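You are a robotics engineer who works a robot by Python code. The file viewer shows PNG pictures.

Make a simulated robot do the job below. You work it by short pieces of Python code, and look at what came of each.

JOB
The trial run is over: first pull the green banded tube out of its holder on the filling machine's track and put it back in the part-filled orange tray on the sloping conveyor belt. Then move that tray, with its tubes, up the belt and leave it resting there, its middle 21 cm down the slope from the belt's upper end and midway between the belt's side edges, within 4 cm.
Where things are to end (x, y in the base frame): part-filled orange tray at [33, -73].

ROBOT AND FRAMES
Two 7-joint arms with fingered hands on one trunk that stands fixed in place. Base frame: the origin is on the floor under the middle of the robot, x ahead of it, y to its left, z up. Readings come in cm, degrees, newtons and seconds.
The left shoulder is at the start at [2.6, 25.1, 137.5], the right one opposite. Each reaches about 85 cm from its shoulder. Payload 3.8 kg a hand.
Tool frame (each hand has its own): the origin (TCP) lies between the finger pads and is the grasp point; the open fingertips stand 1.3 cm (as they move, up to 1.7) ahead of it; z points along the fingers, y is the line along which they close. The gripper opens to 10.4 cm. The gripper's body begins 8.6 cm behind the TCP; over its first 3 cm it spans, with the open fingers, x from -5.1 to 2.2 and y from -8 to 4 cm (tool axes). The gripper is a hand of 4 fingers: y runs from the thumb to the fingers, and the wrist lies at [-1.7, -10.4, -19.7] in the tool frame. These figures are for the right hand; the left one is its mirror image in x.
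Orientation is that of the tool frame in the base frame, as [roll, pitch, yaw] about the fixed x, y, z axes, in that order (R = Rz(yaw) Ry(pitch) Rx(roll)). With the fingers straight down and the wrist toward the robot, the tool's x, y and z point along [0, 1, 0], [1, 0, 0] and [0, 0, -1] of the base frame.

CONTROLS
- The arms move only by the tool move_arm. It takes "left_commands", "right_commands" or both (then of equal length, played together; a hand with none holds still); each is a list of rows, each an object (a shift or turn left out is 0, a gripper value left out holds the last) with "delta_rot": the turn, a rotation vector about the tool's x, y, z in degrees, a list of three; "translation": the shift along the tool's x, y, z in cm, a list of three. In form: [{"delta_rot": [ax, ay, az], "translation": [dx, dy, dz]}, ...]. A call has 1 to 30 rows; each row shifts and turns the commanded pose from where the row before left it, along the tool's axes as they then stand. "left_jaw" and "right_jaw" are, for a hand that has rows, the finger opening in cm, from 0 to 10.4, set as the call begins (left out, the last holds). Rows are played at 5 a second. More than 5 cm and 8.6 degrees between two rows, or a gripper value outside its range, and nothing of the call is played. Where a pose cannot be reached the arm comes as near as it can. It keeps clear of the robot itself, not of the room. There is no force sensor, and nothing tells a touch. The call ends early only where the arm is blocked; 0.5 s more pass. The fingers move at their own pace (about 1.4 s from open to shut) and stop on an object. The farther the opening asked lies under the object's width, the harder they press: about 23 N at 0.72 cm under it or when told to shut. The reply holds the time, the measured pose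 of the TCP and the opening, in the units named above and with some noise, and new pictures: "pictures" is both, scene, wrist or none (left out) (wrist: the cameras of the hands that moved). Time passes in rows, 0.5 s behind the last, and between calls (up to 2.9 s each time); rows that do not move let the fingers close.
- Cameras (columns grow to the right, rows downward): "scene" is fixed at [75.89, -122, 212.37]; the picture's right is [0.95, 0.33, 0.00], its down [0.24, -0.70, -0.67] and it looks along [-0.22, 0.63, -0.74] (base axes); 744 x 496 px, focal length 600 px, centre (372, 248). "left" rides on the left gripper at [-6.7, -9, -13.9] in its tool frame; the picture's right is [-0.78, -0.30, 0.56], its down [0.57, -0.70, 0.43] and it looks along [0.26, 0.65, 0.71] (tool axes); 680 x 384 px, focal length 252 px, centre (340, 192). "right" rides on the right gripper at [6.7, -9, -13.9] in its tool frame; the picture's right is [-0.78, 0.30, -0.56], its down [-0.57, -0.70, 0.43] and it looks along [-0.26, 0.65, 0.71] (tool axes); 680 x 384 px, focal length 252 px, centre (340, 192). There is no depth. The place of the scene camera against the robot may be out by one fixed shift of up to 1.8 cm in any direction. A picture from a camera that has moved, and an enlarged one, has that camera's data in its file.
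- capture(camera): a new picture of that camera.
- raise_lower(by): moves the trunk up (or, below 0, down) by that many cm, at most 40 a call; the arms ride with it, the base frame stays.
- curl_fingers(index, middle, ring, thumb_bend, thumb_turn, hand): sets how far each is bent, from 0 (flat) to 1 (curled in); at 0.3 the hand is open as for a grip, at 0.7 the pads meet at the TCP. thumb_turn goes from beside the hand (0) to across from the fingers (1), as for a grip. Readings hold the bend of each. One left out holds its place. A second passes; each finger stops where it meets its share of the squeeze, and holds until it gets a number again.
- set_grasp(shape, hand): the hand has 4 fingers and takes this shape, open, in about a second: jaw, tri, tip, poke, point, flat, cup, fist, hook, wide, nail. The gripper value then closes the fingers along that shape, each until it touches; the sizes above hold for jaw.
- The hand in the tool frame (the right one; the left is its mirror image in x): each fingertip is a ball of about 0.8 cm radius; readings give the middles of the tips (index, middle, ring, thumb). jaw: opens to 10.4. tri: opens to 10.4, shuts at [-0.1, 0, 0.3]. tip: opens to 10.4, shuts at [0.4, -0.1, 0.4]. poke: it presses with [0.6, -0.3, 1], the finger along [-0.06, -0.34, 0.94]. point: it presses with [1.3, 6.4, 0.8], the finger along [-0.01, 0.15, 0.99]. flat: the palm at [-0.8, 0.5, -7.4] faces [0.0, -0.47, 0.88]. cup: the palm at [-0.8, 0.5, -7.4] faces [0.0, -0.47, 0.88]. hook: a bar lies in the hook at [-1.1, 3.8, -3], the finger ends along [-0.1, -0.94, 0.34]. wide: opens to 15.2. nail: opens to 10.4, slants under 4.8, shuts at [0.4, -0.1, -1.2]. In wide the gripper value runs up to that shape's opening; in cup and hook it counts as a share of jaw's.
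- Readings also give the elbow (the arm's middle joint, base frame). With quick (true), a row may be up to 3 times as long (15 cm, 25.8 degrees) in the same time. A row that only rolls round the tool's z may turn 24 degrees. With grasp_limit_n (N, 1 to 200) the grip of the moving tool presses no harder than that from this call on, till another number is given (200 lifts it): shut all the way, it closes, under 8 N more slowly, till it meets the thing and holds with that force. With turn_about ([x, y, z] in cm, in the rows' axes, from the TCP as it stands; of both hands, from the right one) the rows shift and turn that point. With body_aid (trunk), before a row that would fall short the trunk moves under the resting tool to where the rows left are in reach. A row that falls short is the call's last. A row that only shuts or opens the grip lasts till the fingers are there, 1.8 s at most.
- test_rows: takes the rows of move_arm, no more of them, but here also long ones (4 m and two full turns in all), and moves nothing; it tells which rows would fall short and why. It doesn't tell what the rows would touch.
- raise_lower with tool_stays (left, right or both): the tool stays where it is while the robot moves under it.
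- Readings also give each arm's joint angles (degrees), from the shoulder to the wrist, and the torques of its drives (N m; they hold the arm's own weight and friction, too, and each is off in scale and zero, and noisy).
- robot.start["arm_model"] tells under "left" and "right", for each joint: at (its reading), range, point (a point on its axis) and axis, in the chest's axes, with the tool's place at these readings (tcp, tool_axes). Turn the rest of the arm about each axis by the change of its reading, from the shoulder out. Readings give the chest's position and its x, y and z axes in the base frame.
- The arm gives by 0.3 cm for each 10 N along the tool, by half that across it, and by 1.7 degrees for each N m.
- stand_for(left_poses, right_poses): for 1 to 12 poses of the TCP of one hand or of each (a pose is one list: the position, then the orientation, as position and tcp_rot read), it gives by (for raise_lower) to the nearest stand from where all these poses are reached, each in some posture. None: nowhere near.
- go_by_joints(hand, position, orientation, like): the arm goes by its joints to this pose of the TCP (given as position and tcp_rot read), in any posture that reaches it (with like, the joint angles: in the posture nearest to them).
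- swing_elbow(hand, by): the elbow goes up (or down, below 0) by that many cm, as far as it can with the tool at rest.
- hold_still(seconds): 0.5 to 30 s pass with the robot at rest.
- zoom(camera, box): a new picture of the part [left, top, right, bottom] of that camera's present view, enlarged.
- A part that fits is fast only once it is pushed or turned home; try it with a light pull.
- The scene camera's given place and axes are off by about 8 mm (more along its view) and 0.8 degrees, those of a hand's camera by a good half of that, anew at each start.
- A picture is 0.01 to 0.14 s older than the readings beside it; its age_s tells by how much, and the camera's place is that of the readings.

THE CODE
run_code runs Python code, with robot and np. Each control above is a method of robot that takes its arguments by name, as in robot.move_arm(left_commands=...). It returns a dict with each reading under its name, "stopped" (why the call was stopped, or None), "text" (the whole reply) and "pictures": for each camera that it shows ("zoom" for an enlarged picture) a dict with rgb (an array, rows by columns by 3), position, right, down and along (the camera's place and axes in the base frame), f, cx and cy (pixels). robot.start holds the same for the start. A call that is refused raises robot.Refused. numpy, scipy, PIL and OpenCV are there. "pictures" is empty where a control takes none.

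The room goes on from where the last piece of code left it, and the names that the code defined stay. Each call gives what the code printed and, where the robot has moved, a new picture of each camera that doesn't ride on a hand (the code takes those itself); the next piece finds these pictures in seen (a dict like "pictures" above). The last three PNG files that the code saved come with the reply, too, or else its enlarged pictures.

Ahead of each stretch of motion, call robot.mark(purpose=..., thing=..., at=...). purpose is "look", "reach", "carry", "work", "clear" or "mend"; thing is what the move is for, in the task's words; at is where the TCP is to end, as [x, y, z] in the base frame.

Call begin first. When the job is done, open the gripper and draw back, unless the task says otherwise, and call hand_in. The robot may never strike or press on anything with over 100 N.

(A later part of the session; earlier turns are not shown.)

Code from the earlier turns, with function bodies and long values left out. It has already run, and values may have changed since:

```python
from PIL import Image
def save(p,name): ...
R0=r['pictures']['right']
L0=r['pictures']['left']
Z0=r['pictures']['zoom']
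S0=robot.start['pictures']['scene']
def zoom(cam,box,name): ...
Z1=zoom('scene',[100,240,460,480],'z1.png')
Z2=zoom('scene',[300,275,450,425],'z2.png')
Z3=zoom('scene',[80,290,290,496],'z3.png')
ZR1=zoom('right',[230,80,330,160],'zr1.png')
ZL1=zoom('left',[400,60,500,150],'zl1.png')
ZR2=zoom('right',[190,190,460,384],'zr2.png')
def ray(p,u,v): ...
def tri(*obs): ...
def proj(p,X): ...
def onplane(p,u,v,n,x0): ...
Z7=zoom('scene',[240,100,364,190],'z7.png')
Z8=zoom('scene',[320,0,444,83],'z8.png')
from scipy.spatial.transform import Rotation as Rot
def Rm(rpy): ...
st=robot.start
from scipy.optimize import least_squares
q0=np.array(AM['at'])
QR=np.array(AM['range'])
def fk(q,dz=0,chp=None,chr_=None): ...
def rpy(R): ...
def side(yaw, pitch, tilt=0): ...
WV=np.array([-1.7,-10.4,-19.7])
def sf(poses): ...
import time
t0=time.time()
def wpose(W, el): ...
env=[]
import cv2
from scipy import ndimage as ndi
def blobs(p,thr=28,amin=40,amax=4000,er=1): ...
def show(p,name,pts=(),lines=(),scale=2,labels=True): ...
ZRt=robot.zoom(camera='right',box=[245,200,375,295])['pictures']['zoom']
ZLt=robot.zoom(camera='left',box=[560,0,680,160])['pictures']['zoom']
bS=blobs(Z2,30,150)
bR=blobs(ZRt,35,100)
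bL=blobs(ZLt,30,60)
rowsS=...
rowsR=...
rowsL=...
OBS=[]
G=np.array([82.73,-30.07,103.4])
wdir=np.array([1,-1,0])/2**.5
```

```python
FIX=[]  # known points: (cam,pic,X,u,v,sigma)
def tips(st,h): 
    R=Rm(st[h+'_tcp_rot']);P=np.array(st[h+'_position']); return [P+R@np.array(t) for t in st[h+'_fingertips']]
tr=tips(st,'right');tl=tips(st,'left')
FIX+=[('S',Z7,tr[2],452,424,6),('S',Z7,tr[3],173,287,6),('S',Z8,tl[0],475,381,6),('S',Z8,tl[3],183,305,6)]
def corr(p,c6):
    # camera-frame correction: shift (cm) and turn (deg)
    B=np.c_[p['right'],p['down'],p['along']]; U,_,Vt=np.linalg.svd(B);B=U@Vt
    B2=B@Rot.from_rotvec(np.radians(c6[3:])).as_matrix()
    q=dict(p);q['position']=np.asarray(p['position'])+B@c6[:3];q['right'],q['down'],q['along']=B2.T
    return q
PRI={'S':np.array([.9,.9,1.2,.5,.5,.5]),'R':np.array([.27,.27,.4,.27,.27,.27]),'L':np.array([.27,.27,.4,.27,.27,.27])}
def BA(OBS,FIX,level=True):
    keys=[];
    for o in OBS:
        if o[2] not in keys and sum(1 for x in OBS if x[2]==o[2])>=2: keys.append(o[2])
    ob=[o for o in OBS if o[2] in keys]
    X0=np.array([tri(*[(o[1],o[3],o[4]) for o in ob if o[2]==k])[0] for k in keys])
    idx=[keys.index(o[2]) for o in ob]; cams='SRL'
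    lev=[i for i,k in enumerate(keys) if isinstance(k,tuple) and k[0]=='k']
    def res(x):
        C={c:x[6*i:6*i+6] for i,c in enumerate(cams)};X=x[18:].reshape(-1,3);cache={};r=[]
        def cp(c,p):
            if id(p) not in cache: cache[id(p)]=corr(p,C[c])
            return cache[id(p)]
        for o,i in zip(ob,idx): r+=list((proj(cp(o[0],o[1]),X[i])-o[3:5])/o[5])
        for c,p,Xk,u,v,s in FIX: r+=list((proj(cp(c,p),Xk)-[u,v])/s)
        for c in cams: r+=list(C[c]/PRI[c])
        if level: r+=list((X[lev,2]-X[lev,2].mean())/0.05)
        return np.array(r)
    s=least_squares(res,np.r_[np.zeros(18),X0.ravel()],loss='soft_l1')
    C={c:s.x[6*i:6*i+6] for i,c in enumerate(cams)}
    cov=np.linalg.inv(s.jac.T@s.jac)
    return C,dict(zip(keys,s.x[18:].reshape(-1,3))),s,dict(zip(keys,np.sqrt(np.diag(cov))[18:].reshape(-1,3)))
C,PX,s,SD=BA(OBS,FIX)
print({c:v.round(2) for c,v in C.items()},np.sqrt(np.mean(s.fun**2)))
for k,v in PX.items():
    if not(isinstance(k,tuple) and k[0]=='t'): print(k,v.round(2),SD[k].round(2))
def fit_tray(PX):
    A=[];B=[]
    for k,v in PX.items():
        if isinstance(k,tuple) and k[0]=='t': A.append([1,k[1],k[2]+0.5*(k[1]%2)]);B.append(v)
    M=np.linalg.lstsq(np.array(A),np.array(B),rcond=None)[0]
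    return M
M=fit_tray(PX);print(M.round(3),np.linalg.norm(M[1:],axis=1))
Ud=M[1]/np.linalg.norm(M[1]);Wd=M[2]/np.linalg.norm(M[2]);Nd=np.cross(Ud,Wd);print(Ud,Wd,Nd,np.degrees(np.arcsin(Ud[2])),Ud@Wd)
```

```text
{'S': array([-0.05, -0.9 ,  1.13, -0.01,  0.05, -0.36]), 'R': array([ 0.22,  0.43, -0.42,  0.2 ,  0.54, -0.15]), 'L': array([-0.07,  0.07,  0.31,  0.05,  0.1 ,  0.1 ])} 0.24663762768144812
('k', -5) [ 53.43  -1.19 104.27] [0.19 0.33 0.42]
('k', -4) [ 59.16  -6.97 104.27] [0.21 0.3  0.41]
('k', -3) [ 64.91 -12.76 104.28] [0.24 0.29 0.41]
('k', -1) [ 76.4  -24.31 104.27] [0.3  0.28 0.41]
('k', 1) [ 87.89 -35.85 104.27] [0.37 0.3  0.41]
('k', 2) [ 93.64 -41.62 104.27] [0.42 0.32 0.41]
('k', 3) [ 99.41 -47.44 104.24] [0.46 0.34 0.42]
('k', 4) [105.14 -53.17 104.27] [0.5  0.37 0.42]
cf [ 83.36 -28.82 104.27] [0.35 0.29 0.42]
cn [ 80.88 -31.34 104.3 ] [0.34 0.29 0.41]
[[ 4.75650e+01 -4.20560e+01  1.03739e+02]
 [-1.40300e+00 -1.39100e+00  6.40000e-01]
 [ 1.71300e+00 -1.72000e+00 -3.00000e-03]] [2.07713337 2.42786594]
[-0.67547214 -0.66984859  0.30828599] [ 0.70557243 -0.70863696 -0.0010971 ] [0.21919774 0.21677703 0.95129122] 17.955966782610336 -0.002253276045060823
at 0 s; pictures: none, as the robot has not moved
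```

```python
def cS(p): return corr(p,C['S'])
def cR(p): return corr(p,C['R'])
def cL(p): return corr(p,C['L'])
Wd=Wd-Ud*(Ud@Wd);Wd/=np.linalg.norm(Wd);Nd=np.cross(Ud,Wd)
BF=np.c_[Ud,Wd,Nd];O=M[0].copy()   # origin: top of the first tube in the lowest row
def toB(X): return BF.T@(np.asarray(X)-O)
def frB(b): return O+BF@np.asarray(b,float)
def pl(p,u,v,ax,val):
    b=np.zeros(3);b[ax]=val; return toB(onplane(p,u,v,BF[:,ax],frB(b))).round(2)
def tb(*o):
    x,e=tri(*o);return x,toB(x).round(2),e
print('low far rim corner',tb((cR(ZRt),241/2,226/2),(cL(ZLt),993/2,706/2)))
print('low near rim corner',tb((cS(Z2),1075/2,716/2),(cR(ZRt),982/2,89/2),(cL(ZLt),1027/2,168/2)))
print('up near rim corner',tb((cS(Z1),287,396),(cR(ZR2),576,331)))
# tube bottoms: silhouette tip of the last row
for nm,p in (('S',cS(Z2)),('R',cR(ZRt))):
    pts=[];
    for L in (11,12,13,14):
        for j in (1,4):
            pts+= [proj(p,frB([4*2.077+1.2*np.cos(a),j*2.428+1.2*np.sin(a),-L])) for a in np.linspace(0,6.28,16)]
    show(p,nm+'.png',pts,labels=False)
```

```text
low far rim corner (array([ 47.4 , -40.19, 101.99]), array([-1.68, -1.44, -1.3 ]), [0.02, 0.02])
low near rim corner (array([ 65.82, -58.7 , 102.24]), array([-1.64, 24.67, -1.03]), [0.01, 0.06, 0.05])
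up near rim corner (array([ 39.34, -85.01, 114.29]), array([37.58, 24.71, -1.08]), [0.11, 0.11])
at 0 s; pictures: S.png, R.png
```

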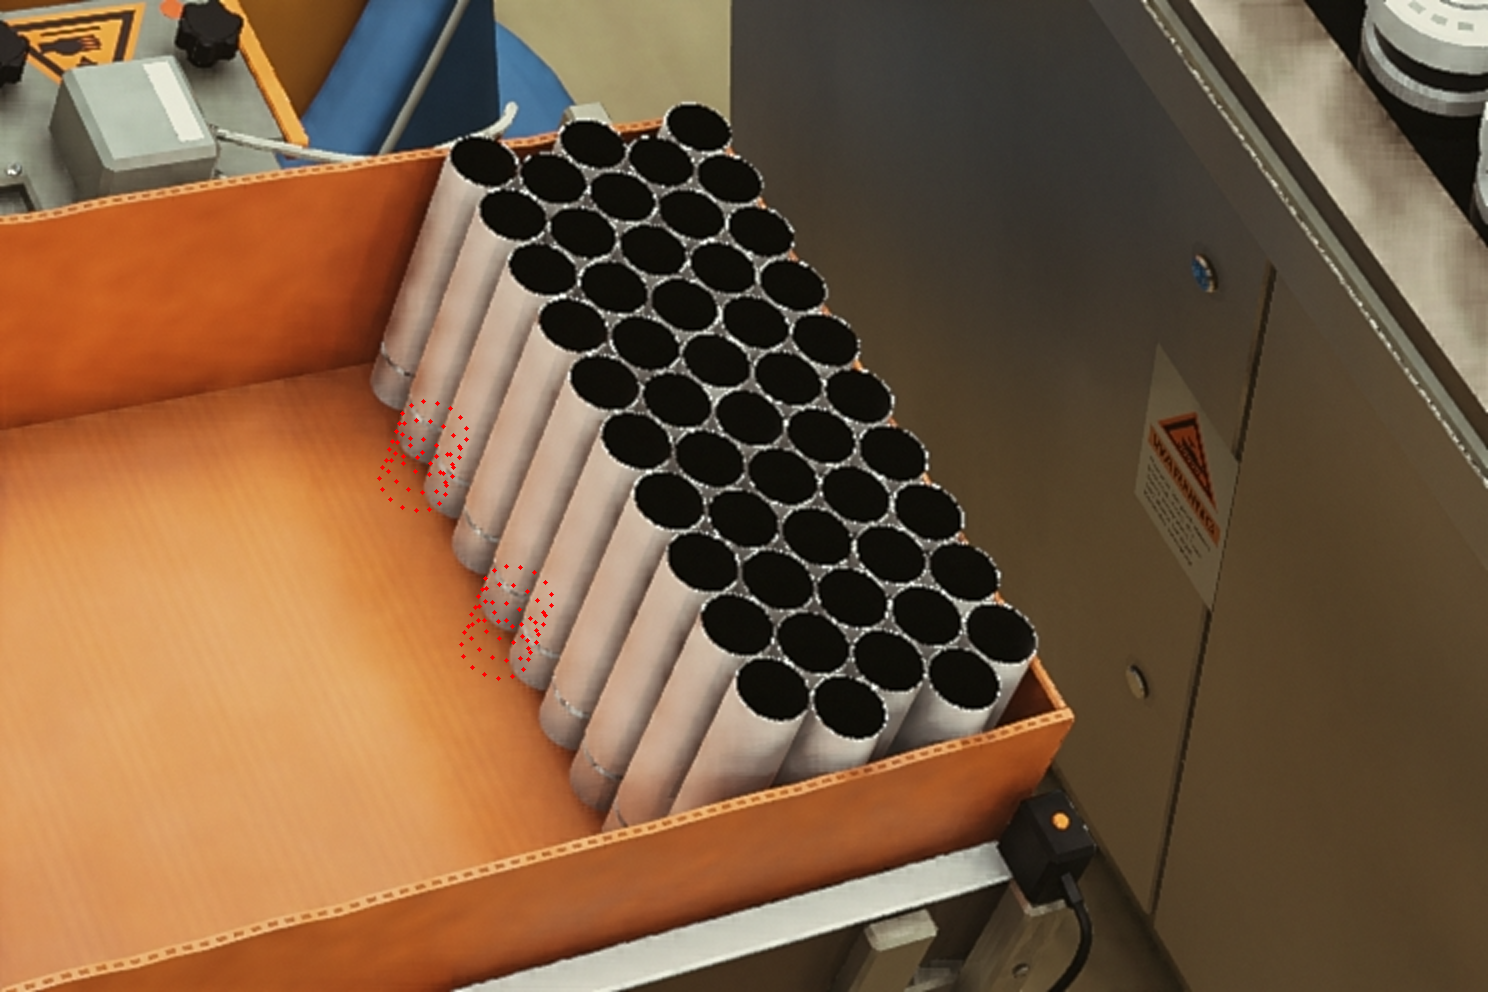

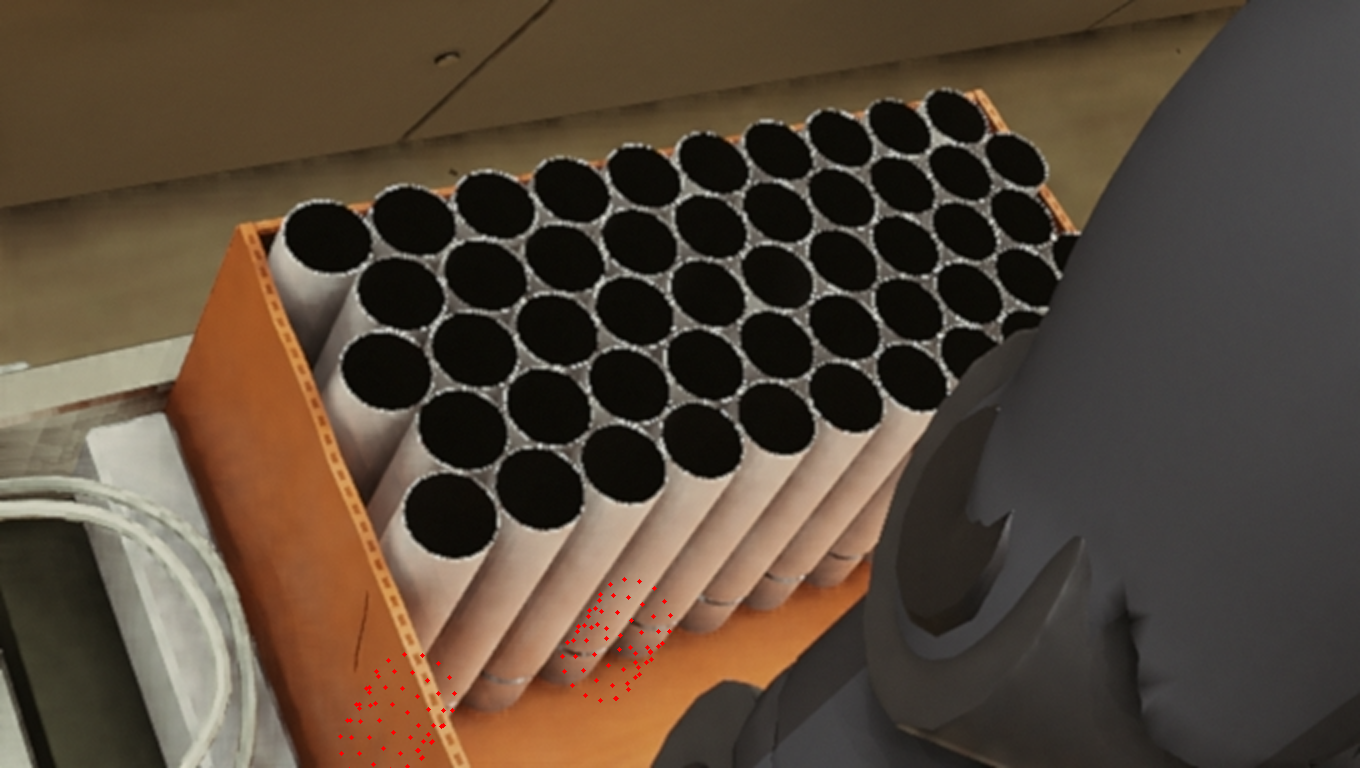

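```python
p=cS(Z2);pts=[]
for j,L in ((0,11.0),(2,11.3),(4,11.6),(6,11.9)):
    pts+= [proj(p,frB([4*2.077+1.17*np.cos(a),j*2.428+1.17*np.sin(a),-L])) for a in np.linspace(0,6.28,20)]
show(p,'S.png',pts,labels=False)
print('floor corner up-far (wall plane)',pl(cS(Z3),443,142,1,-1.1), pl(cS(Z1),453,187,1,-1.1))
print('far-up rim corner',pl(cS(Z3),408,68,2,-1.1))
print('tray bottom outer edge',pl(cS(Z3),397,150,0,37.6),pl(cS(Z3),474,391,0,37.6))
for uv in ((232,142),(245,230),(275,340),(305,460),(260,128),(370,108)):
    print('belt',uv,pl(cS(Z3),*uv,2,-11.8))
ZB1=zoom('scene',[100,310,220,390],'zb1.png')
ZB2=zoom('scene',[110,416,230,496],'zb2.png')
print('knobs',tb((cS(Z1),333,89),(cR(ZR2),85,369)),tb((cS(Z1),401,82),(cR(ZR2),67,267)))
print('box',tb((cS(Z2),87,28),(cR(ZR2),164,258)))
```

```text
floor corner up-far (wall plane) [ 33.56  -1.1  -11.4 ] [  8.91  -1.1  -11.66]
far-up rim corner [37.61 -1.53 -1.1 ]
tray bottom outer edge [ 37.6   -1.06 -11.28] [ 37.6   22.43 -11.71]
belt (232, 142) [ 50.25  -5.33 -11.8 ]
belt (245, 230) [ 50.83   3.64 -11.8 ]
belt (275, 340) [ 50.54  14.01 -11.8 ]
belt (305, 460) [ 50.44  24.08 -11.8 ]
belt (260, 128) [ 47.83  -6.31 -11.8 ]
belt (370, 108) [ 38.56  -6.49 -11.8 ]
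knobs (array([ 21.99, -45.07, 100.75]), array([ 18.37, -15.86,  -9.1 ]), [0.22, 0.22]) (array([ 27.7 , -39.76,  98.19]), array([ 10.17, -15.61,  -9.14]), [0.08, 0.08])
box (array([ 30.12, -45.64, 104.8 ]), array([14.51, -9.74, -3.59]), [0.47, 0.47])
at 0 s; pictures: S.png, zb1.png, zb2.png
```

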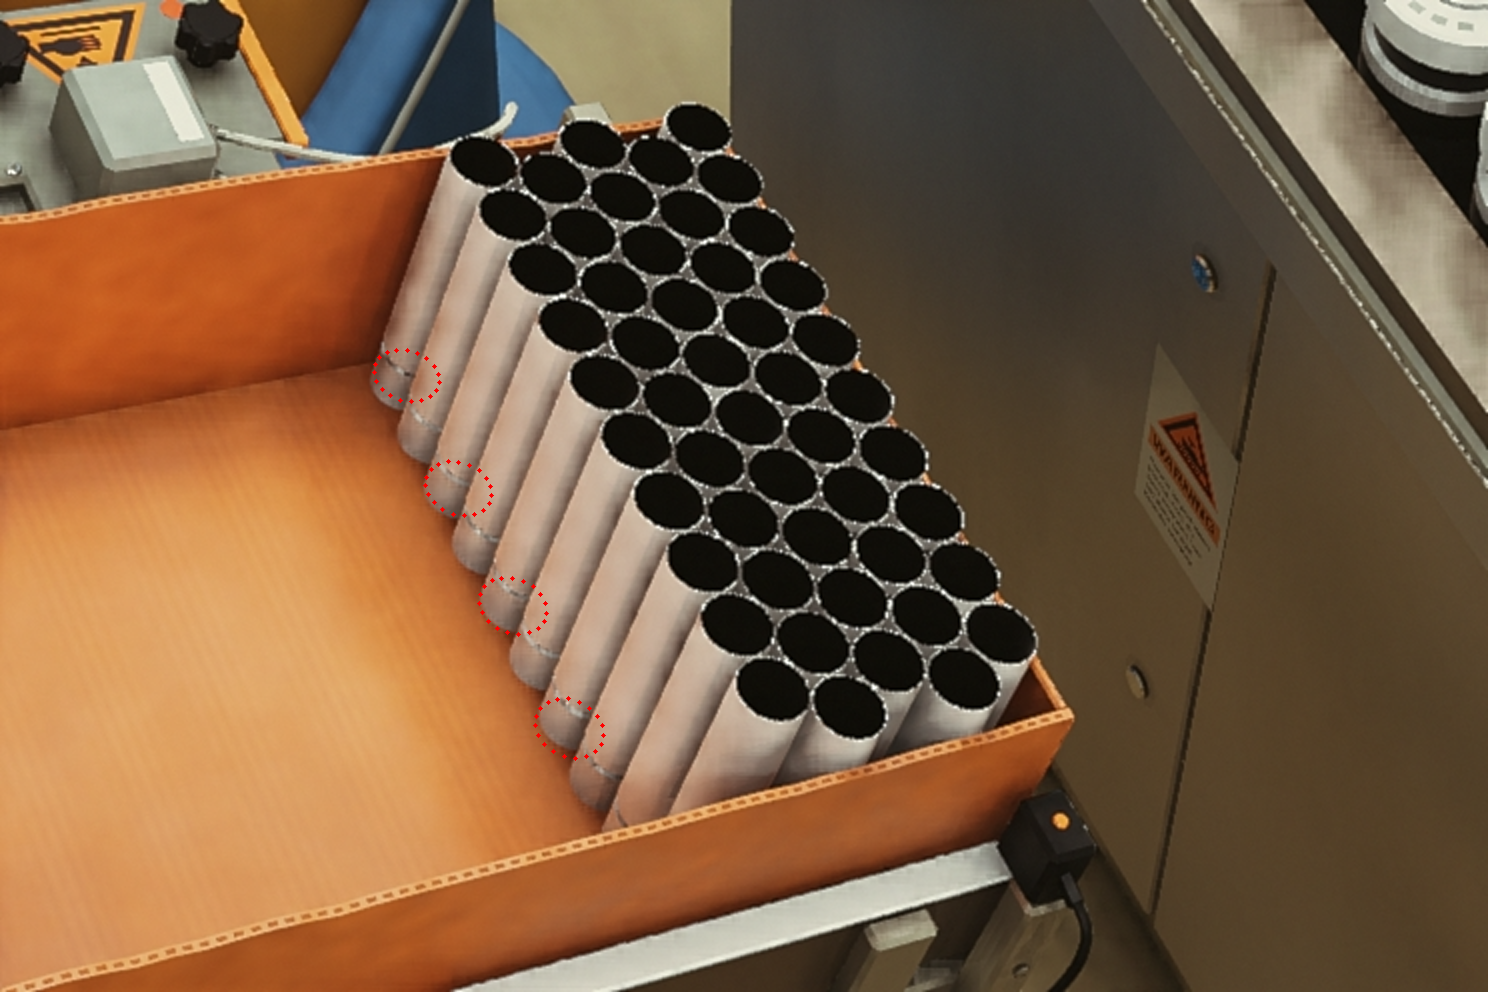

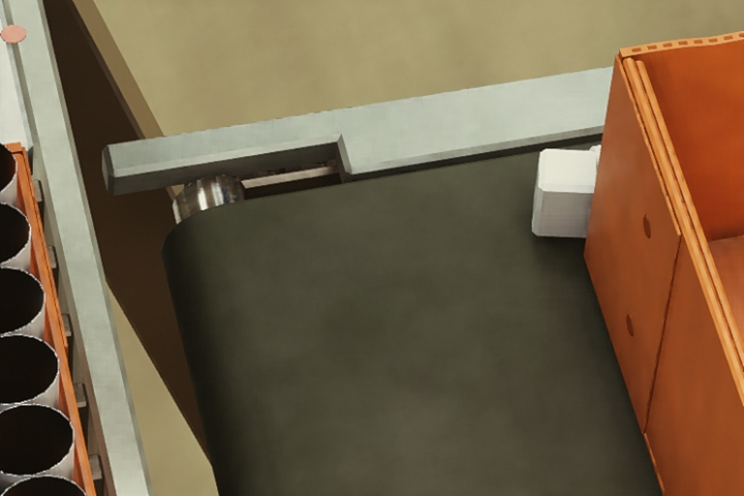

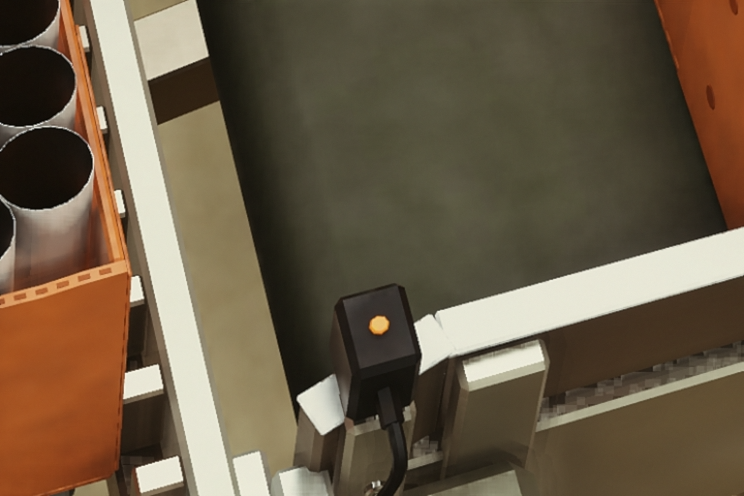

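```python
from scipy.spatial.transform import Slerp
from scipy.interpolate import CubicSpline, PchipInterpolator
LAST=dict(st)
def upd(r):
    for k,v in r.items():
        if k not in('pictures','text'): LAST[k]=v
    return r
def cur(): return np.array(LAST['right_position'],float),Rm(LAST['right_tcp_rot'])
def rows_from(P,R,poses):
    rows=[]
    for p,r in poses:
        rows.append({'translation':[float(x) for x in R.T@(p-P)],'delta_rot':[float(x) for x in np.degrees(Rot.from_matrix(R.T@r).as_rotvec())]});P,R=p,r
    return rows
def ease(n,a=0.3,b=0.3):
    t=(np.arange(n)+0.5)/n;v=np.minimum(1,np.minimum(t/a if a else 1,(1-t)/b if b else 1));v=np.sin(v*np.pi/2);return np.cumsum(v)/v.sum()
def path(way,n,a=0.3,b=0.3):
    # smooth path through (P,R) waypoints
    Ps=np.array([w[0] for w in way],float);R0_=way[0][1]
    rv=np.array([Rot.from_matrix(R0_.T@w[1]).as_rotvec() for w in way])
    d=np.r_[0,np.cumsum(np.maximum(np.linalg.norm(np.diff(Ps,axis=0),axis=1),np.degrees(np.linalg.norm(np.diff(rv,axis=0),axis=1))*0.55)+1e-6)];d/=d[-1]
    fp=PchipInterpolator(d,Ps);fr=PchipInterpolator(d,rv)
    return [(fp(s_),R0_@Rot.from_rotvec(fr(s_)).as_matrix()) for s_ in ease(n,a,b)]
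def stats(rows): return len(rows),round(max(np.linalg.norm(r['translation']) for r in rows),2),round(max(np.linalg.norm(r['delta_rot']) for r in rows),2)
def ik(P,R,q,chp=None,chr_=None,wq=0.01):
    qs=np.array(q,float)
    def f(x):
        p,r,_=fk(x,chp=chp,chr_=chr_);return np.r_[p-P,np.degrees(Rot.from_matrix(r.T@R).as_rotvec())*0.5,wq*(x-qs)]
    s=least_squares(f,np.clip(qs,QR[:,0]+.1,QR[:,1]-.1),bounds=(QR[:,0],QR[:,1]));return s.x,np.linalg.norm(s.fun[:6])
def sim(poses,q=None,chp=None,chr_=None,every=2):
    q=np.array(LAST['right_joint angles'] if q is None else q)
    chp=np.array(LAST['chest position']) if chp is None else chp; chr_=np.array(LAST['chest axes']).T if chr_ is None else chr_
    for i,(P,R) in enumerate(poses):
        q,e=ik(P,R,q,chp,chr_);pts=fk(q,chp=chp,chr_=chr_)[2]
        if i%every==0 or i==len(poses)-1: print(i,P.round(1),q.round(0),'err',round(e,2),'elbow',pts[3].round(0),'wrist',pts[5].round(0))
    return q
def rep(r):
    upd(r);print('stopped:',r.get('stopped'))
    for k in ('t','right_position','right_tcp_rot','right_grip_width','right_fingertips','right_bend','right_joint angles','right_joint torques','right_elbow','chest position','chest axes','left_position'): print(k,r.get(k))
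RG=side(45,45)
P1=np.array([73,-38.5,136.5])
ps=path([cur(),(P1,RG)],15);rows=rows_from(*cur(),ps);print(stats(rows));sim(ps)
print(robot.test_rows(right_commands=rows)['text'])
```

```text
(15, np.float64(3.45), np.float64(5.35))
0 [ 33.2 -41.6 138.7] [ 86.  91. -40. 124.  96. -96.  35.] err 0.0 elbow [  4. -57. 140.] wrist [ 23. -43. 158.]
2 [ 37.5 -41.2 138.5] [ 85.  87. -42. 120.  90. -93.  40.] err 0.0 elbow [  7. -57. 139.] wrist [ 26. -44. 158.]
4 [ 44.2 -40.7 138.1] [ 83.  79. -44. 113.  82. -89.  47.] err 0.0 elbow [ 11. -56. 138.] wrist [ 32. -44. 156.]
6 [ 51.1 -40.2 137.7] [ 82.  71. -46. 104.  74. -84.  54.] err 0.0 elbow [ 15. -55. 138.] wrist [ 37. -44. 155.]
8 [ 57.9 -39.7 137.3] [ 81.  63. -48.  94.  67. -79.  61.] err 0.0 elbow [ 19. -53. 137.] wrist [ 43. -44. 153.]
10 [ 64.8 -39.1 137. ] [ 82.  54. -49.  82.  61. -73.  67.] err 0.0 elbow [ 23. -50. 136.] wrist [ 48. -43. 151.]
12 [ 70.7 -38.7 136.6] [ 83.  46. -50.  69.  55. -67.  72.] err 0.0 elbow [ 27. -47. 136.] wrist [ 53. -42. 150.]
14 [ 73.  -38.5 136.5] [ 84.  42. -50.  62.  54. -64.  73.] err 0.0 elbow [ 28. -45. 136.] wrist [ 55. -42. 149.]
every row is in reach
right fingertips at the last pose, as now bent (base frame): [[77.8, -41.7, 137.4], [76.8, -42.8, 135.7], [75.3, -44.2, 134.3], [68.7, -34.0, 136.6]]
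at 0 s; pictures: scene
```

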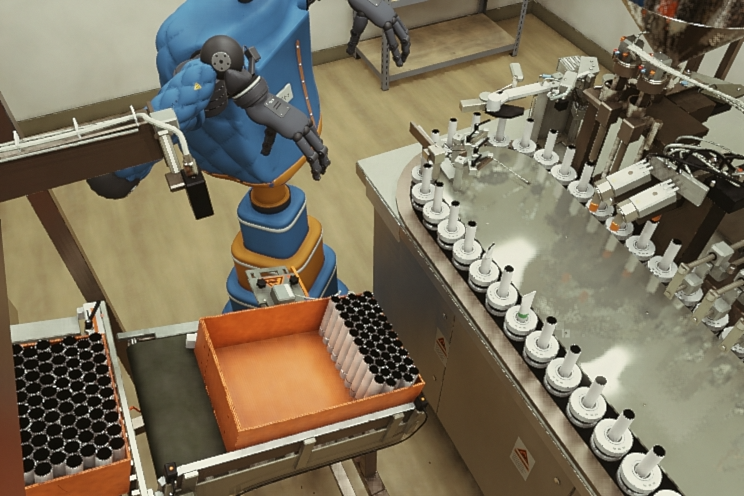

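```python
def swivel(pts):
    S,E,W=pts[1],pts[3],pts[5];a=(W-S)/np.linalg.norm(W-S);e=(E-S)-a*((E-S)@a)
    up=np.array([0,0,1.])-a*a[2];up/=np.linalg.norm(up);out=np.cross(a,up)
    return np.degrees(np.arctan2(e@up,e@out))
def iksw(P,R,q,sw,chp=None,chr_=None):
    def f(x):
        p,r,pts=fk(x,chp=chp,chr_=chr_);return np.r_[p-P,np.degrees(Rot.from_matrix(r.T@R).as_rotvec())*0.5,0.05*(swivel(pts)-sw)]
    s=least_squares(f,np.clip(q,QR[:,0]+.1,QR[:,1]-.1),bounds=(QR[:,0],QR[:,1]));pts=fk(s.x,chp=chp,chr_=chr_)[2]
    return s.x,np.linalg.norm(s.fun[:6]),pts
for q4 in (2,10,15,20,30,40,50):
    q=q0.copy();q[3]=q4;pts=fk(q)[2];print(q4,np.linalg.norm(pts[5]-pts[1]).round(2),end='; ')
print()
RG=side(45,43)
chp_=np.array([5.3,-0.2,113.5]);chr2=Rot.from_euler('y',9,degrees=True).as_matrix()
PG=np.array([82.1,-30.1,101.3])
RP=side(45,43+12);PP=frB([11.5,13.35,-3])
def trayR(t):
    z=Wd*np.sin(np.radians(t))-Nd*np.cos(np.radians(t));return np.c_[np.cross(Ud,z),Ud,z]
for sw in (10,45,65):
    q,e,pts=iksw(P1,RG,np.array([84,42,-50,62,54,-64,73.]),sw);print('sw',sw,'P1',q.round(0),round(e,2),pts[3].round(0))
    for nm,P,R in (('grasp',PG,RG),('lift',PG+[-6,-6,14],RG),('above',PP+Nd*13,RP),('place',PP,RP),('tray0',frB([37.2,11.6,-3.6]),trayR(30)),('tray1',frB([49,11.6,-3.6]),trayR(30))):
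        q,e,pts=iksw(P,R,q,sw,chp_,chr2);print('   ',nm,P.round(1),q.round(0),round(e,2),'elbow',pts[3].round(0),'wrist',pts[5].round(0))
```

```text
2 62.09; 10 62.27; 15 62.24; 20 62.08; 30 61.42; 40 60.29; 50 58.7; 
sw 10 P1 [ 113.   47. -109.   64.   84.  -40.   85.] 0.0 [ 25. -47. 146.]
    grasp [ 82.1 -30.1 101.3] [ 105.   35. -102.   57.   66.  -35.  101.] 0.0 elbow [ 35. -41. 116.] wrist [ 64. -34. 113.]
    lift [ 76.1 -36.1 115.3] [ 126.   47. -110.   68.   82.  -44.   90.] 0.0 elbow [ 29. -47. 123.] wrist [ 58. -40. 127.]
    above [ 51.4 -57.1 116.8] [ 170.   88. -129.   91.   85.  -73.   59.] 0.27 elbow [ 10. -57. 116.] wrist [ 35. -59. 132.]
    place [ 48.5 -59.9 104.4] [ 54. 108. -48.  99.  98. -38.  55.] 0.0 elbow [  3. -56. 120.] wrist [ 32. -61. 120.]
    tray0 [ 29.8 -76.  111.8] [  47.  111.  -35.  105.   47. -108.  132.] 0.0 elbow [  3. -56. 123.] wrist [ 32. -57. 124.]
    tray1 [ 21.8 -83.9 115.4] [ 59. 121. -48.  95.  48. -93. 119.] 0.0 elbow [ -3. -54. 124.] wrist [ 25. -65. 128.]
sw 45 P1 [ 130.   37. -147.   63.  115.  -24.   80.] 0.02 [ 25. -43. 152.]
    grasp [ 82.1 -30.1 101.3] [ 120.   27. -142.   57.   89.  -18.  109.] 0.0 elbow [ 35. -38. 122.] wrist [ 64. -34. 113.]
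    lift [ 76.1 -36.1 115.3] [ 142.   37. -147.   68.  109.  -27.   87.] 0.02 elbow [ 28. -43. 130.] wrist [ 58. -40. 127.]
    above [ 51.4 -57.1 116.8] [ 170.   87. -130.   90.   85.  -73.   59.] 0.56 elbow [ 10. -57. 117.] wrist [ 36. -59. 132.]
    place [ 48.5 -59.9 104.4] [ 17. 128. -38.  99. 154. -15.  18.] 0.0 elbow [  7. -52. 132.] wrist [ 32. -61. 120.]
    tray0 [ 29.8 -76.  111.8] [ 19. 134. -34. 105.  69. -84. 147.] 0.0 elbow [  6. -49. 135.] wrist [ 32. -57. 124.]
    tray1 [ 21.8 -83.9 115.4] [ 29. 138. -50.  95.  69. -70. 133.] 0.0 elbow [  1. -48. 135.] wrist [ 25. -65. 128.]
sw 65 P1 [ 129.   37. -147.   63.  115.  -24.   79.] 0.09 [ 25. -43. 152.]
    grasp [ 82.1 -30.1 101.3] [ 122.   25. -147.   57.   95.  -15.  108.] 0.04 elbow [ 36. -37. 123.] wrist [ 64. -34. 113.]
    lift [ 76.1 -36.1 115.3] [ 142.   37. -147.   68.  110.  -27.   87.] 0.1 elbow [ 28. -43. 130.] wrist [ 58. -40. 128.]
    above [ 51.4 -57.1 116.8] [ 170.   86. -130.   90.   85.  -73.   59.] 0.73 elbow [ 10. -57. 117.] wrist [ 36. -59. 132.]
    place [ 48.5 -59.9 104.4] [ 14. 130. -38.  99. 164. -14.  10.] 0.13 elbow [  7. -51. 133.] wrist [ 32. -61. 120.]
    tray0 [ 29.8 -76.  111.8] [  7. 146. -39. 105.  80. -68. 152.] 0.0 elbow [ 10. -45. 139.] wrist [ 32. -57. 124.]
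    tray1 [ 21.8 -83.9 115.4] [ 15. 146. -55.  95.  80. -55. 138.] 0.0 elbow [  6. -45. 139.] wrist [ 25. -65. 128.]
at 0 s; pictures: none, as the robot has not moved
```

```python
P1=np.array([73,-38.5,134.5])
q1,e,pts=iksw(P1,RG,np.array([113,47,-109,64,84,-40,85.]),12);print(q1.round(1),e,pts[3].round(1))
for s_ in np.linspace(0,1,6):
    p,r,pts=fk(q0+(q1-q0)*s_);print(p.round(0),pts[3].round(0),pts[5].round(0))
robot.mark(purpose='reach',thing='green banded tube',at=[82.1,-30.1,101.3])
r=robot.set_grasp(shape='tri',hand='right');rep(r)
r=robot.go_by_joints(hand='right',position=[float(x) for x in P1],orientation=[float(x) for x in rpy(RG)],like=[float(x) for x in q1]);rep(r)
R1=robot.capture(camera='right')['pictures']['right'];save(R1,'r1.png')
```

```text
[ 112.5   47.6 -111.6   65.    83.2  -37.4   87.3] 3.279025898233606e-11 [ 25.2 -47.  145.2]
[ 32. -41. 139.] [  4. -57. 140.] [ 22. -43. 159.]
[ 42. -39. 139.] [  9. -57. 139.] [ 30. -45. 157.]
[ 51. -36. 137.] [ 14. -55. 140.] [ 38. -45. 154.]
[ 59. -35. 135.] [ 18. -53. 141.] [ 45. -44. 150.]
[ 67. -36. 133.] [ 22. -50. 143.] [ 51. -43. 148.]
[ 73. -39. 135.] [ 25. -47. 145.] [ 55. -42. 147.]
stopped: None
t 0.9
right_position [32.55, -41.62, 138.83]
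right_tcp_rot [-179.9, 0.0, 90.0]
right_grip_width 10.37
right_fingertips [[1.22, 5.93, 0.26], [-1.12, 6.01, 0.4], [-3.0, -0.68, -5.08], [-0.02, -5.93, 0.02]]
right_bend [0.3, 0.3, 0.93, 0.3, 0.98]
right_joint angles [86.9, 91.5, -38.9, 125.4, 96.6, -97.7, 34.7]
right_joint torques [4.44, 0.62, 5.7, -2.86, -0.4, 0.73, 0.09]
right_elbow [3.81, -57.1, 139.68]
chest position [0.9, -0.2, 137.48]
chest axes [[0.9998, 0.0, -0.019], [0.0, 1.0, 0.0016], [0.019, -0.0016, 0.9998]]
left_position [36.24, -5.22, 141.18]
stopped: None
t 4.4
right_position [73.04, -38.42, 134.53]
right_tcp_rot [-179.9, -46.8, 45.1]
right_grip_width 10.36
right_fingertips [[1.22, 5.93, 0.26], [-1.12, 6.01, 0.4], [-3.03, -0.71, -5.35], [-0.02, -5.93, 0.02]]
right_bend [0.3, 0.3, 0.95, 0.3, 0.98]
right_joint angles [109.7, 48.9, -105.2, 66.5, 79.0, -40.5, 87.7]
right_joint torques [16.38, -2.48, 7.48, -2.0, -0.34, 0.92, 0.08]
right_elbow [25.11, -47.58, 144.5]
chest position [1.07, -0.12, 137.61]
chest axes [[0.9998, 0.0, -0.0197], [0.0, 1.0, 0.0013], [0.0197, -0.0013, 0.9998]]
left_position [36.24, -5.23, 141.2]
at 4 s; pictures: scene, r1.png
```

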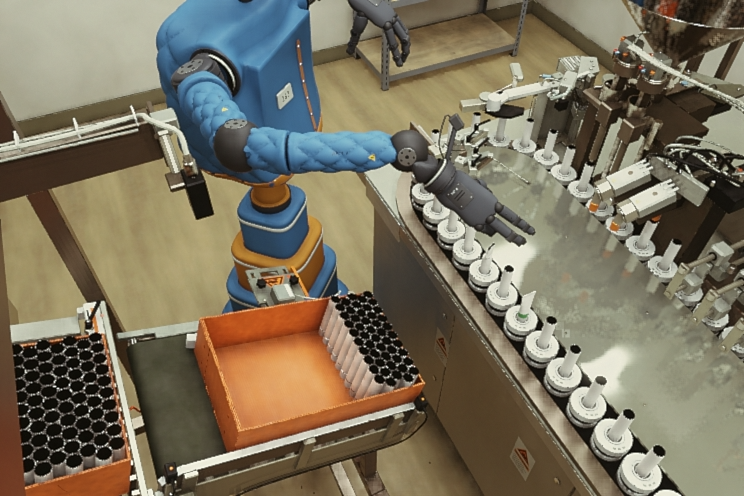

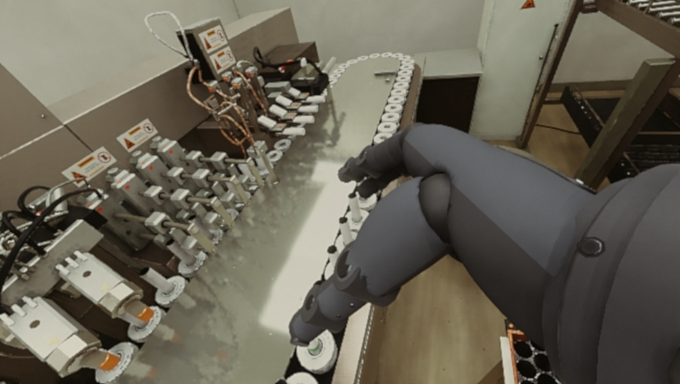

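```python
r=robot.raise_lower(by=-24);rep(r);print(r['text'][-400:])
R2=robot.capture(camera='right')['pictures']['right'];save(R2,'r2.png')
L2=robot.capture(camera='left')['pictures']['left'];save(L2,'l2.png')
print(proj(cR(R2),[82.1,-30.1,104.3]),proj(cR(R2),[82.1,-30.1,95]))
```

```text
stopped: None
t 8.0
right_position [72.96, -38.5, 110.59]
right_tcp_rot [-180.0, -46.9, 45.1]
right_grip_width 10.36
right_fingertips [[1.22, 5.93, 0.26], [-1.12, 6.01, 0.4], [-3.03, -0.71, -5.35], [-0.02, -5.93, 0.02]]
right_bend [0.3, 0.3, 0.95, 0.3, 0.98]
right_joint angles [83.0, 52.1, -46.5, 81.7, 53.5, -65.7, 82.5]
right_joint torques [14.41, 3.13, 7.35, 1.89, -0.42, 1.12, 0.1]
right_elbow [28.6, -49.42, 109.23]
chest position [5.73, -0.11, 113.35]
chest axes [[0.9892, 0.0002, -0.1465], [0.0, 1.0, 0.0014], [0.1465, -0.0014, 0.9892]]
left_position [36.24, -5.24, 117.27]
 [-1.12, 6.01, 0.4], [-3.03, -0.71, -5.35], [-0.02, -5.93, 0.02]]
right_joint angles: [83.0, 52.1, -46.5, 81.7, 53.5, -65.7, 82.5]
right_joint torques: [14.41, 3.13, 7.35, 1.89, -0.42, 1.12, 0.1]
right_elbow: [28.6, -49.42, 109.23]
trunk travel left (down, up): [-28.5, 47.1]
chest position: [5.73, -0.11, 113.35]
chest axes: [[0.9892, 0.0002, -0.1465], [0.0, 1.0, 0.0014], [0.1465, -0.0014, 0.9892]]
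[239.13276833 250.13235506] [271.02142741 289.18834283]
at 8 s; pictures: scene, r2.png, l2.png
```

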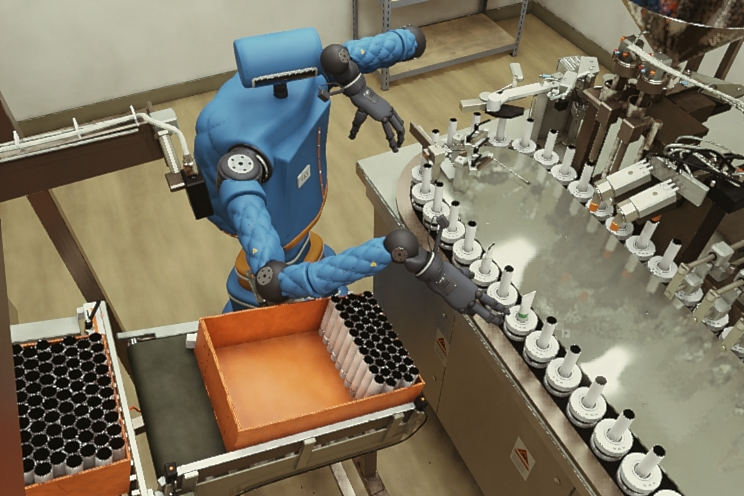

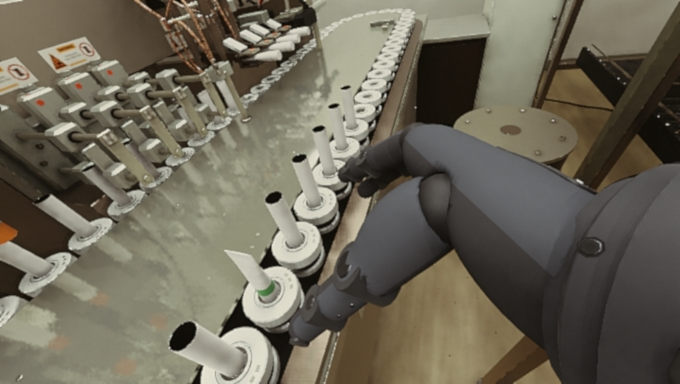

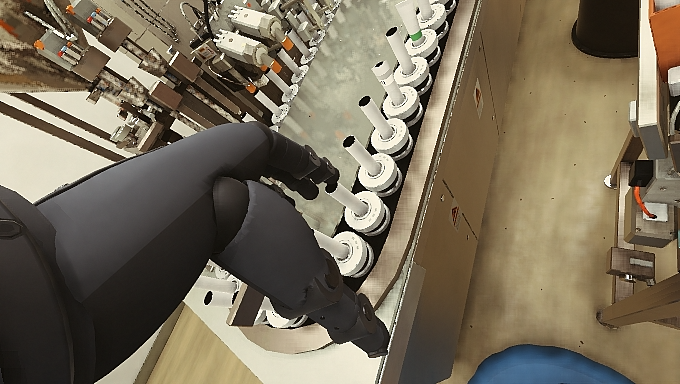

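```python
Z1b=zoom('scene',[100,240,460,480],'z1b.png')
def shift(pa,pb,u,v,h=14):
    a=cv2.cvtColor(np.asarray(pa['rgb']).astype(np.uint8),cv2.COLOR_RGB2GRAY);b=cv2.cvtColor(np.asarray(pb['rgb']).astype(np.uint8),cv2.COLOR_RGB2GRAY)
    pt=np.array([[[u,v]]],np.float32);q,ok,_=cv2.calcOpticalFlowPyrLK(a,b,pt,None,winSize=(2*h+1,2*h+1),maxLevel=2);return (q-pt).ravel().round(2)
for uv in ((206,162),(288,394),(671,296),(575,288)): print(uv,shift(Z1,Z1b,*uv))
print('elbow in belt frame',toB(LAST['right_elbow']).round(1))
ZR4=zoom('right',[160,180,340,384],'zr4.png')
ZR5=zoom('right',[210,235,310,315],'zr5.png')
```

```text
(206, 162) [0.05 0.07]
(288, 394) [-0.01 -0.05]
(671, 296) [-0.11  0.09]
(575, 288) [-0.01 -0.02]
elbow in belt frame [19.4 -8.1 -0.5]
at 8 s; pictures: z1b.png, zr4.png, zr5.png
```

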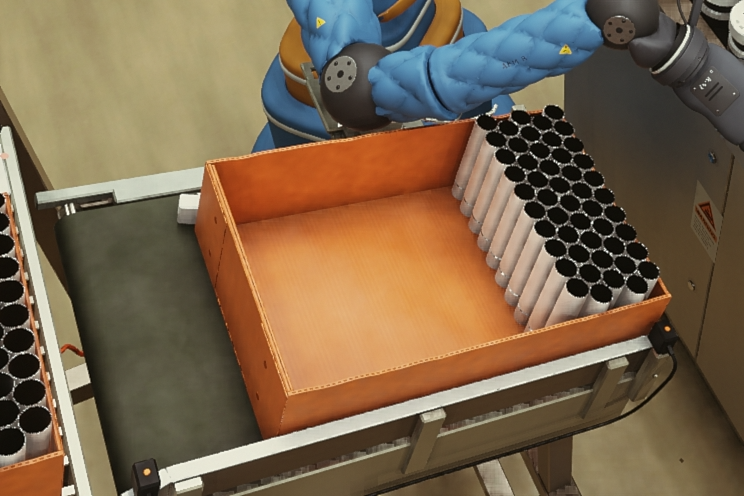

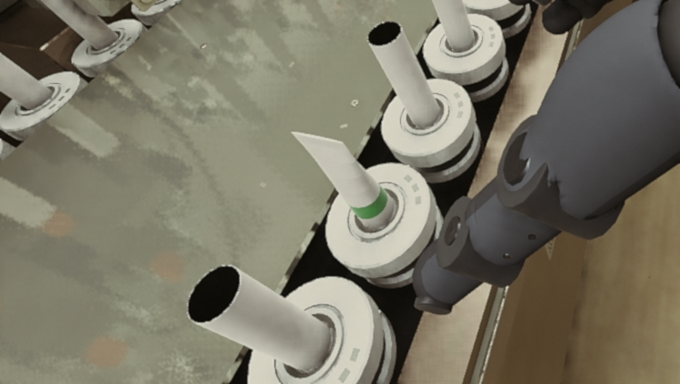

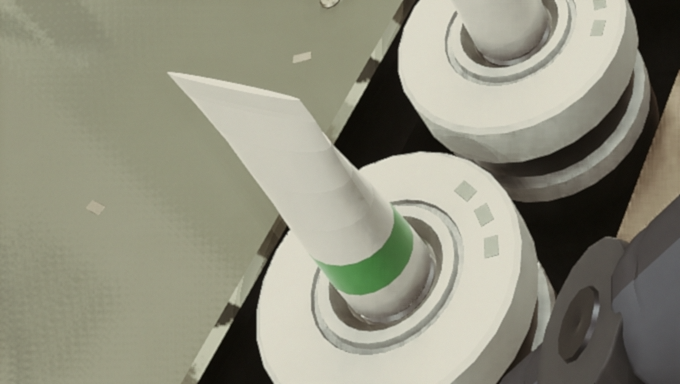

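```python
OBS+=[('R',ZR5,'cf',168,72,2.5),('R',ZR5,'cn',298,99,2.5)]
def addtrack(c,cam,base,ks,hw,thr=70):
    cf={'S':cS,'R':cR,'L':cL}[c]
    for k in ks:
        X=PX[('k',k)];u,v=proj(cf(base),X);H,W=base['rgb'].shape[:2]
        if not(12<u<W-12 and 12<v<H-12): continue
        box=[int(max(0,u-hw*1.77)),int(max(0,v-hw)),int(min(W,u+hw*1.77)),int(min(H,v+hw))]
        p=robot.zoom(camera=cam,box=box)['pictures']['zoom']
        b=blobs(p,thr,150,40000,2)
        if len(b)==0: print(k,c,'none');continue
        d=np.linalg.norm(b[:,:2]-proj(cf(p),X),axis=1);m=d.argmin();dd=d[m]/p['f']*np.linalg.norm(X-p['position'])
        print(k,c,round(dd,2),int(b[m,2]))
        if dd<1.2: OBS.append((c,p,('k',k),b[m,0],b[m,1],2.0))
addtrack('R','right',R2,(-1,1,2,3,4),36)
addtrack('L','left',L2,(-4,-3,-1),36)
C,PX,s,SD=BA(OBS,FIX)
print({c:v.round(2) for c,v in C.items()},np.sqrt(np.mean(s.fun**2)))
for k,v in PX.items():
    if not(isinstance(k,tuple) and k[0]=='t'): print(k,v.round(2),SD[k].round(2))
M=fit_tray(PX);print(M.round(3),np.linalg.norm(M[1:],axis=1))
save(R2,'r2.png')
```

```text
-1 R 0.67 16397
1 R 0.29 4626
2 R 0.23 2859
3 R 0.21 1882
4 R 0.2 1280
-4 L 0.29 2882
-3 L 0.32 2461
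-1 L 0.42 1827
{'S': array([-0.57, -1.01,  2.12,  0.06,  0.3 , -0.51]), 'R': array([-0.01,  0.63, -0.19,  0.53,  0.36,  0.11]), 'L': array([ 0.19,  0.03,  0.2 , -0.04, -0.4 ,  0.32])} 0.33671163217566996
('k', -5) [ 53.41  -0.94 104.42] [0.14 0.13 0.14]
('k', -4) [ 59.11  -6.71 104.43] [0.13 0.12 0.14]
('k', -3) [ 64.82 -12.47 104.44] [0.13 0.11 0.14]
('k', -1) [ 76.23 -23.95 104.43] [0.12 0.1  0.13]
('k', 1) [ 87.65 -35.43 104.42] [0.13 0.09 0.14]
('k', 2) [ 93.37 -41.16 104.41] [0.14 0.09 0.14]
('k', 3) [ 99.12 -46.93 104.36] [0.15 0.1  0.14]
('k', 4) [104.82 -52.65 104.4 ] [0.16 0.1  0.13]
cf [ 83.17 -28.46 104.46] [0.14 0.1  0.16]
cn [ 80.68 -30.95 104.46] [0.14 0.1  0.16]
[[ 4.75240e+01 -4.16320e+01  1.03787e+02]
 [-1.39800e+00 -1.38400e+00  6.28000e-01]
 [ 1.70300e+00 -1.70500e+00 -1.00000e-02]] [2.0649034  2.40977534]
at 8 s; pictures: r2.png
```

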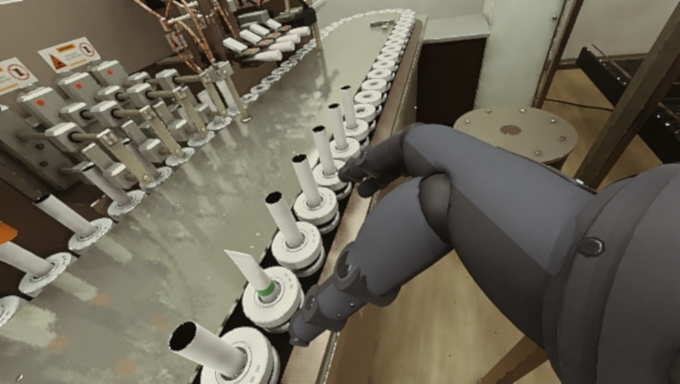

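```python
Ud=M[1]/np.linalg.norm(M[1]);Wd=M[2]/np.linalg.norm(M[2]);Wd=Wd-Ud*(Ud@Wd);Wd/=np.linalg.norm(Wd);Nd=np.cross(Ud,Wd);BF=np.c_[Ud,Wd,Nd];O=M[0].copy()
def armpts():
    return fk(LAST['right_joint angles'],chp=np.array(LAST['chest position']),chr_=np.array(LAST['chest axes']).T)
print('swivel',swivel(armpts()[2]),armpts()[0],armpts()[2][3])
TUBE=(PX['cf']+PX['cn'])/2
PG=TUBE+[0,0,-3.0]-np.array([.707,.707,0])*0.15
PRE=PG-RG[:,2]*5.0
ps=path([cur(),(PRE,RG)],6);rows=rows_from(*cur(),ps);print(stats(rows),PG,PRE)
t=robot.test_rows(right_commands=rows);print(t.keys(),t['text'])
robot.mark(purpose='reach',thing='green banded tube',at=[float(x) for x in PG])
r=robot.swing_elbow(hand='right',by=13);rep(r);print('swivel',swivel(armpts()[2]))
if r['right_elbow'][2]>117 and not r['stopped']:
    ps=path([cur(),(PRE,RG)],6);rows=rows_from(*cur(),ps)
    r=robot.move_arm(right_commands=rows,right_jaw=4.6,pictures='wrist');rep(r);print('swivel',swivel(armpts()[2]))
    R3=r['pictures']['right'];save(R3,'r3.png')
```

```text
swivel -30.69353042686904 [ 72.65603286 -38.27574987 110.96875223] [ 28.73725816 -49.07060753 109.47241891]
(6, np.float64(2.19), np.float64(0.03)) [ 81.81663119 -29.80746619 101.46329173] [ 79.23090538 -32.393192   104.87328353]
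dict_keys(['stopped', 'text', 'every row is in reach', 'right fingertips at the last pose, as now bent (base frame)', 'pictures']) every row is in reach
right fingertips at the last pose, as now bent (base frame): [[84.2, -35.9, 105.5], [83.2, -37.0, 103.7], [74.5, -36.1, 106.3], [75.1, -28.1, 104.7]]
stopped: None
t 10.3
right_position [72.85, -38.48, 110.46]
right_tcp_rot [-180.0, -47.0, 44.9]
right_grip_width 10.36
right_fingertips [[1.22, 5.93, 0.26], [-1.12, 6.01, 0.4], [-3.03, -0.71, -5.35], [-0.02, -5.93, 0.02]]
right_bend [0.3, 0.3, 0.95, 0.3, 0.98]
right_joint angles [126.8, 56.3, -116.2, 81.8, 74.8, -39.8, 98.1]
right_joint torques [13.81, -5.05, 8.13, -2.84, -0.49, 0.83, 0.05]
right_elbow [25.5, -50.55, 121.81]
chest position [5.71, -0.12, 113.45]
chest axes [[0.9897, 0.0002, -0.1434], [0.0001, 1.0, 0.0015], [0.1434, -0.0015, 0.9897]]
left_position [36.23, -5.26, 117.19]
swivel 11.190044671665552
stopped: None
t 12.0
right_position [79.31, -32.41, 104.91]
right_tcp_rot [179.9, -47.0, 45.2]
right_grip_width 4.54
right_fingertips [[0.87, 2.91, 0.47], [-1.07, 3.06, 0.41], [-3.03, -0.71, -5.35], [0.02, -3.24, 0.34]]
right_bend [0.53, 0.53, 0.95, 0.52, 1.0]
right_joint angles [115.8, 42.1, -115.2, 68.7, 70.1, -33.7, 105.9]
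right_joint torques [17.18, -1.64, 7.22, -2.52, -0.54, 0.81, 0.12]
right_elbow [31.87, -44.67, 120.55]
chest position [5.7, -0.16, 113.87]
chest axes [[0.9898, 0.0001, -0.1423], [0.0, 1.0, 0.0012], [0.1423, -0.0012, 0.9898]]
left_position [36.26, -5.24, 117.2]
swivel 18.01206809408503
at 12 s; pictures: scene, r3.png
```

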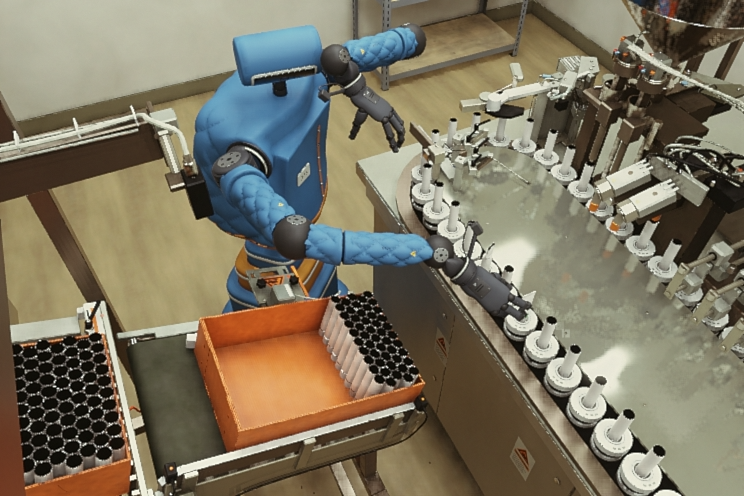

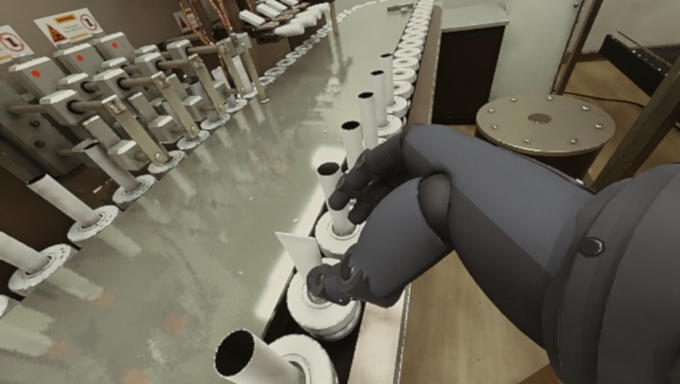

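```python
ZR6=zoom('right',[250,170,400,320],'zr6.png')
p=cR(ZR6);P,R=cur()
pts=[proj(p,PX['cf']),proj(p,PX['cn'])]+[proj(p,P+R@np.array(t)) for t in LAST['right_fingertips']]
print(np.round(pts,1));show(p,'a.png',pts)
ZS3=zoom('scene',[470,265,570,345],'zs3.png')
p=cS(ZS3);pts=[proj(p,PX['cf']),proj(p,PX['cn'])]+[proj(p,P+R@np.array(t)) for t in LAST['right_fingertips']]
show(p,'b.png',pts,scale=1)
```

```text
[[212.9 155.8]
 [317.  171.2]
 [376.5  81.7]
 [426.9 112. ]
 [613.6 192.3]
 [333.8 280.7]]
at 12 s; pictures: a.png, zs3.png, b.png
```

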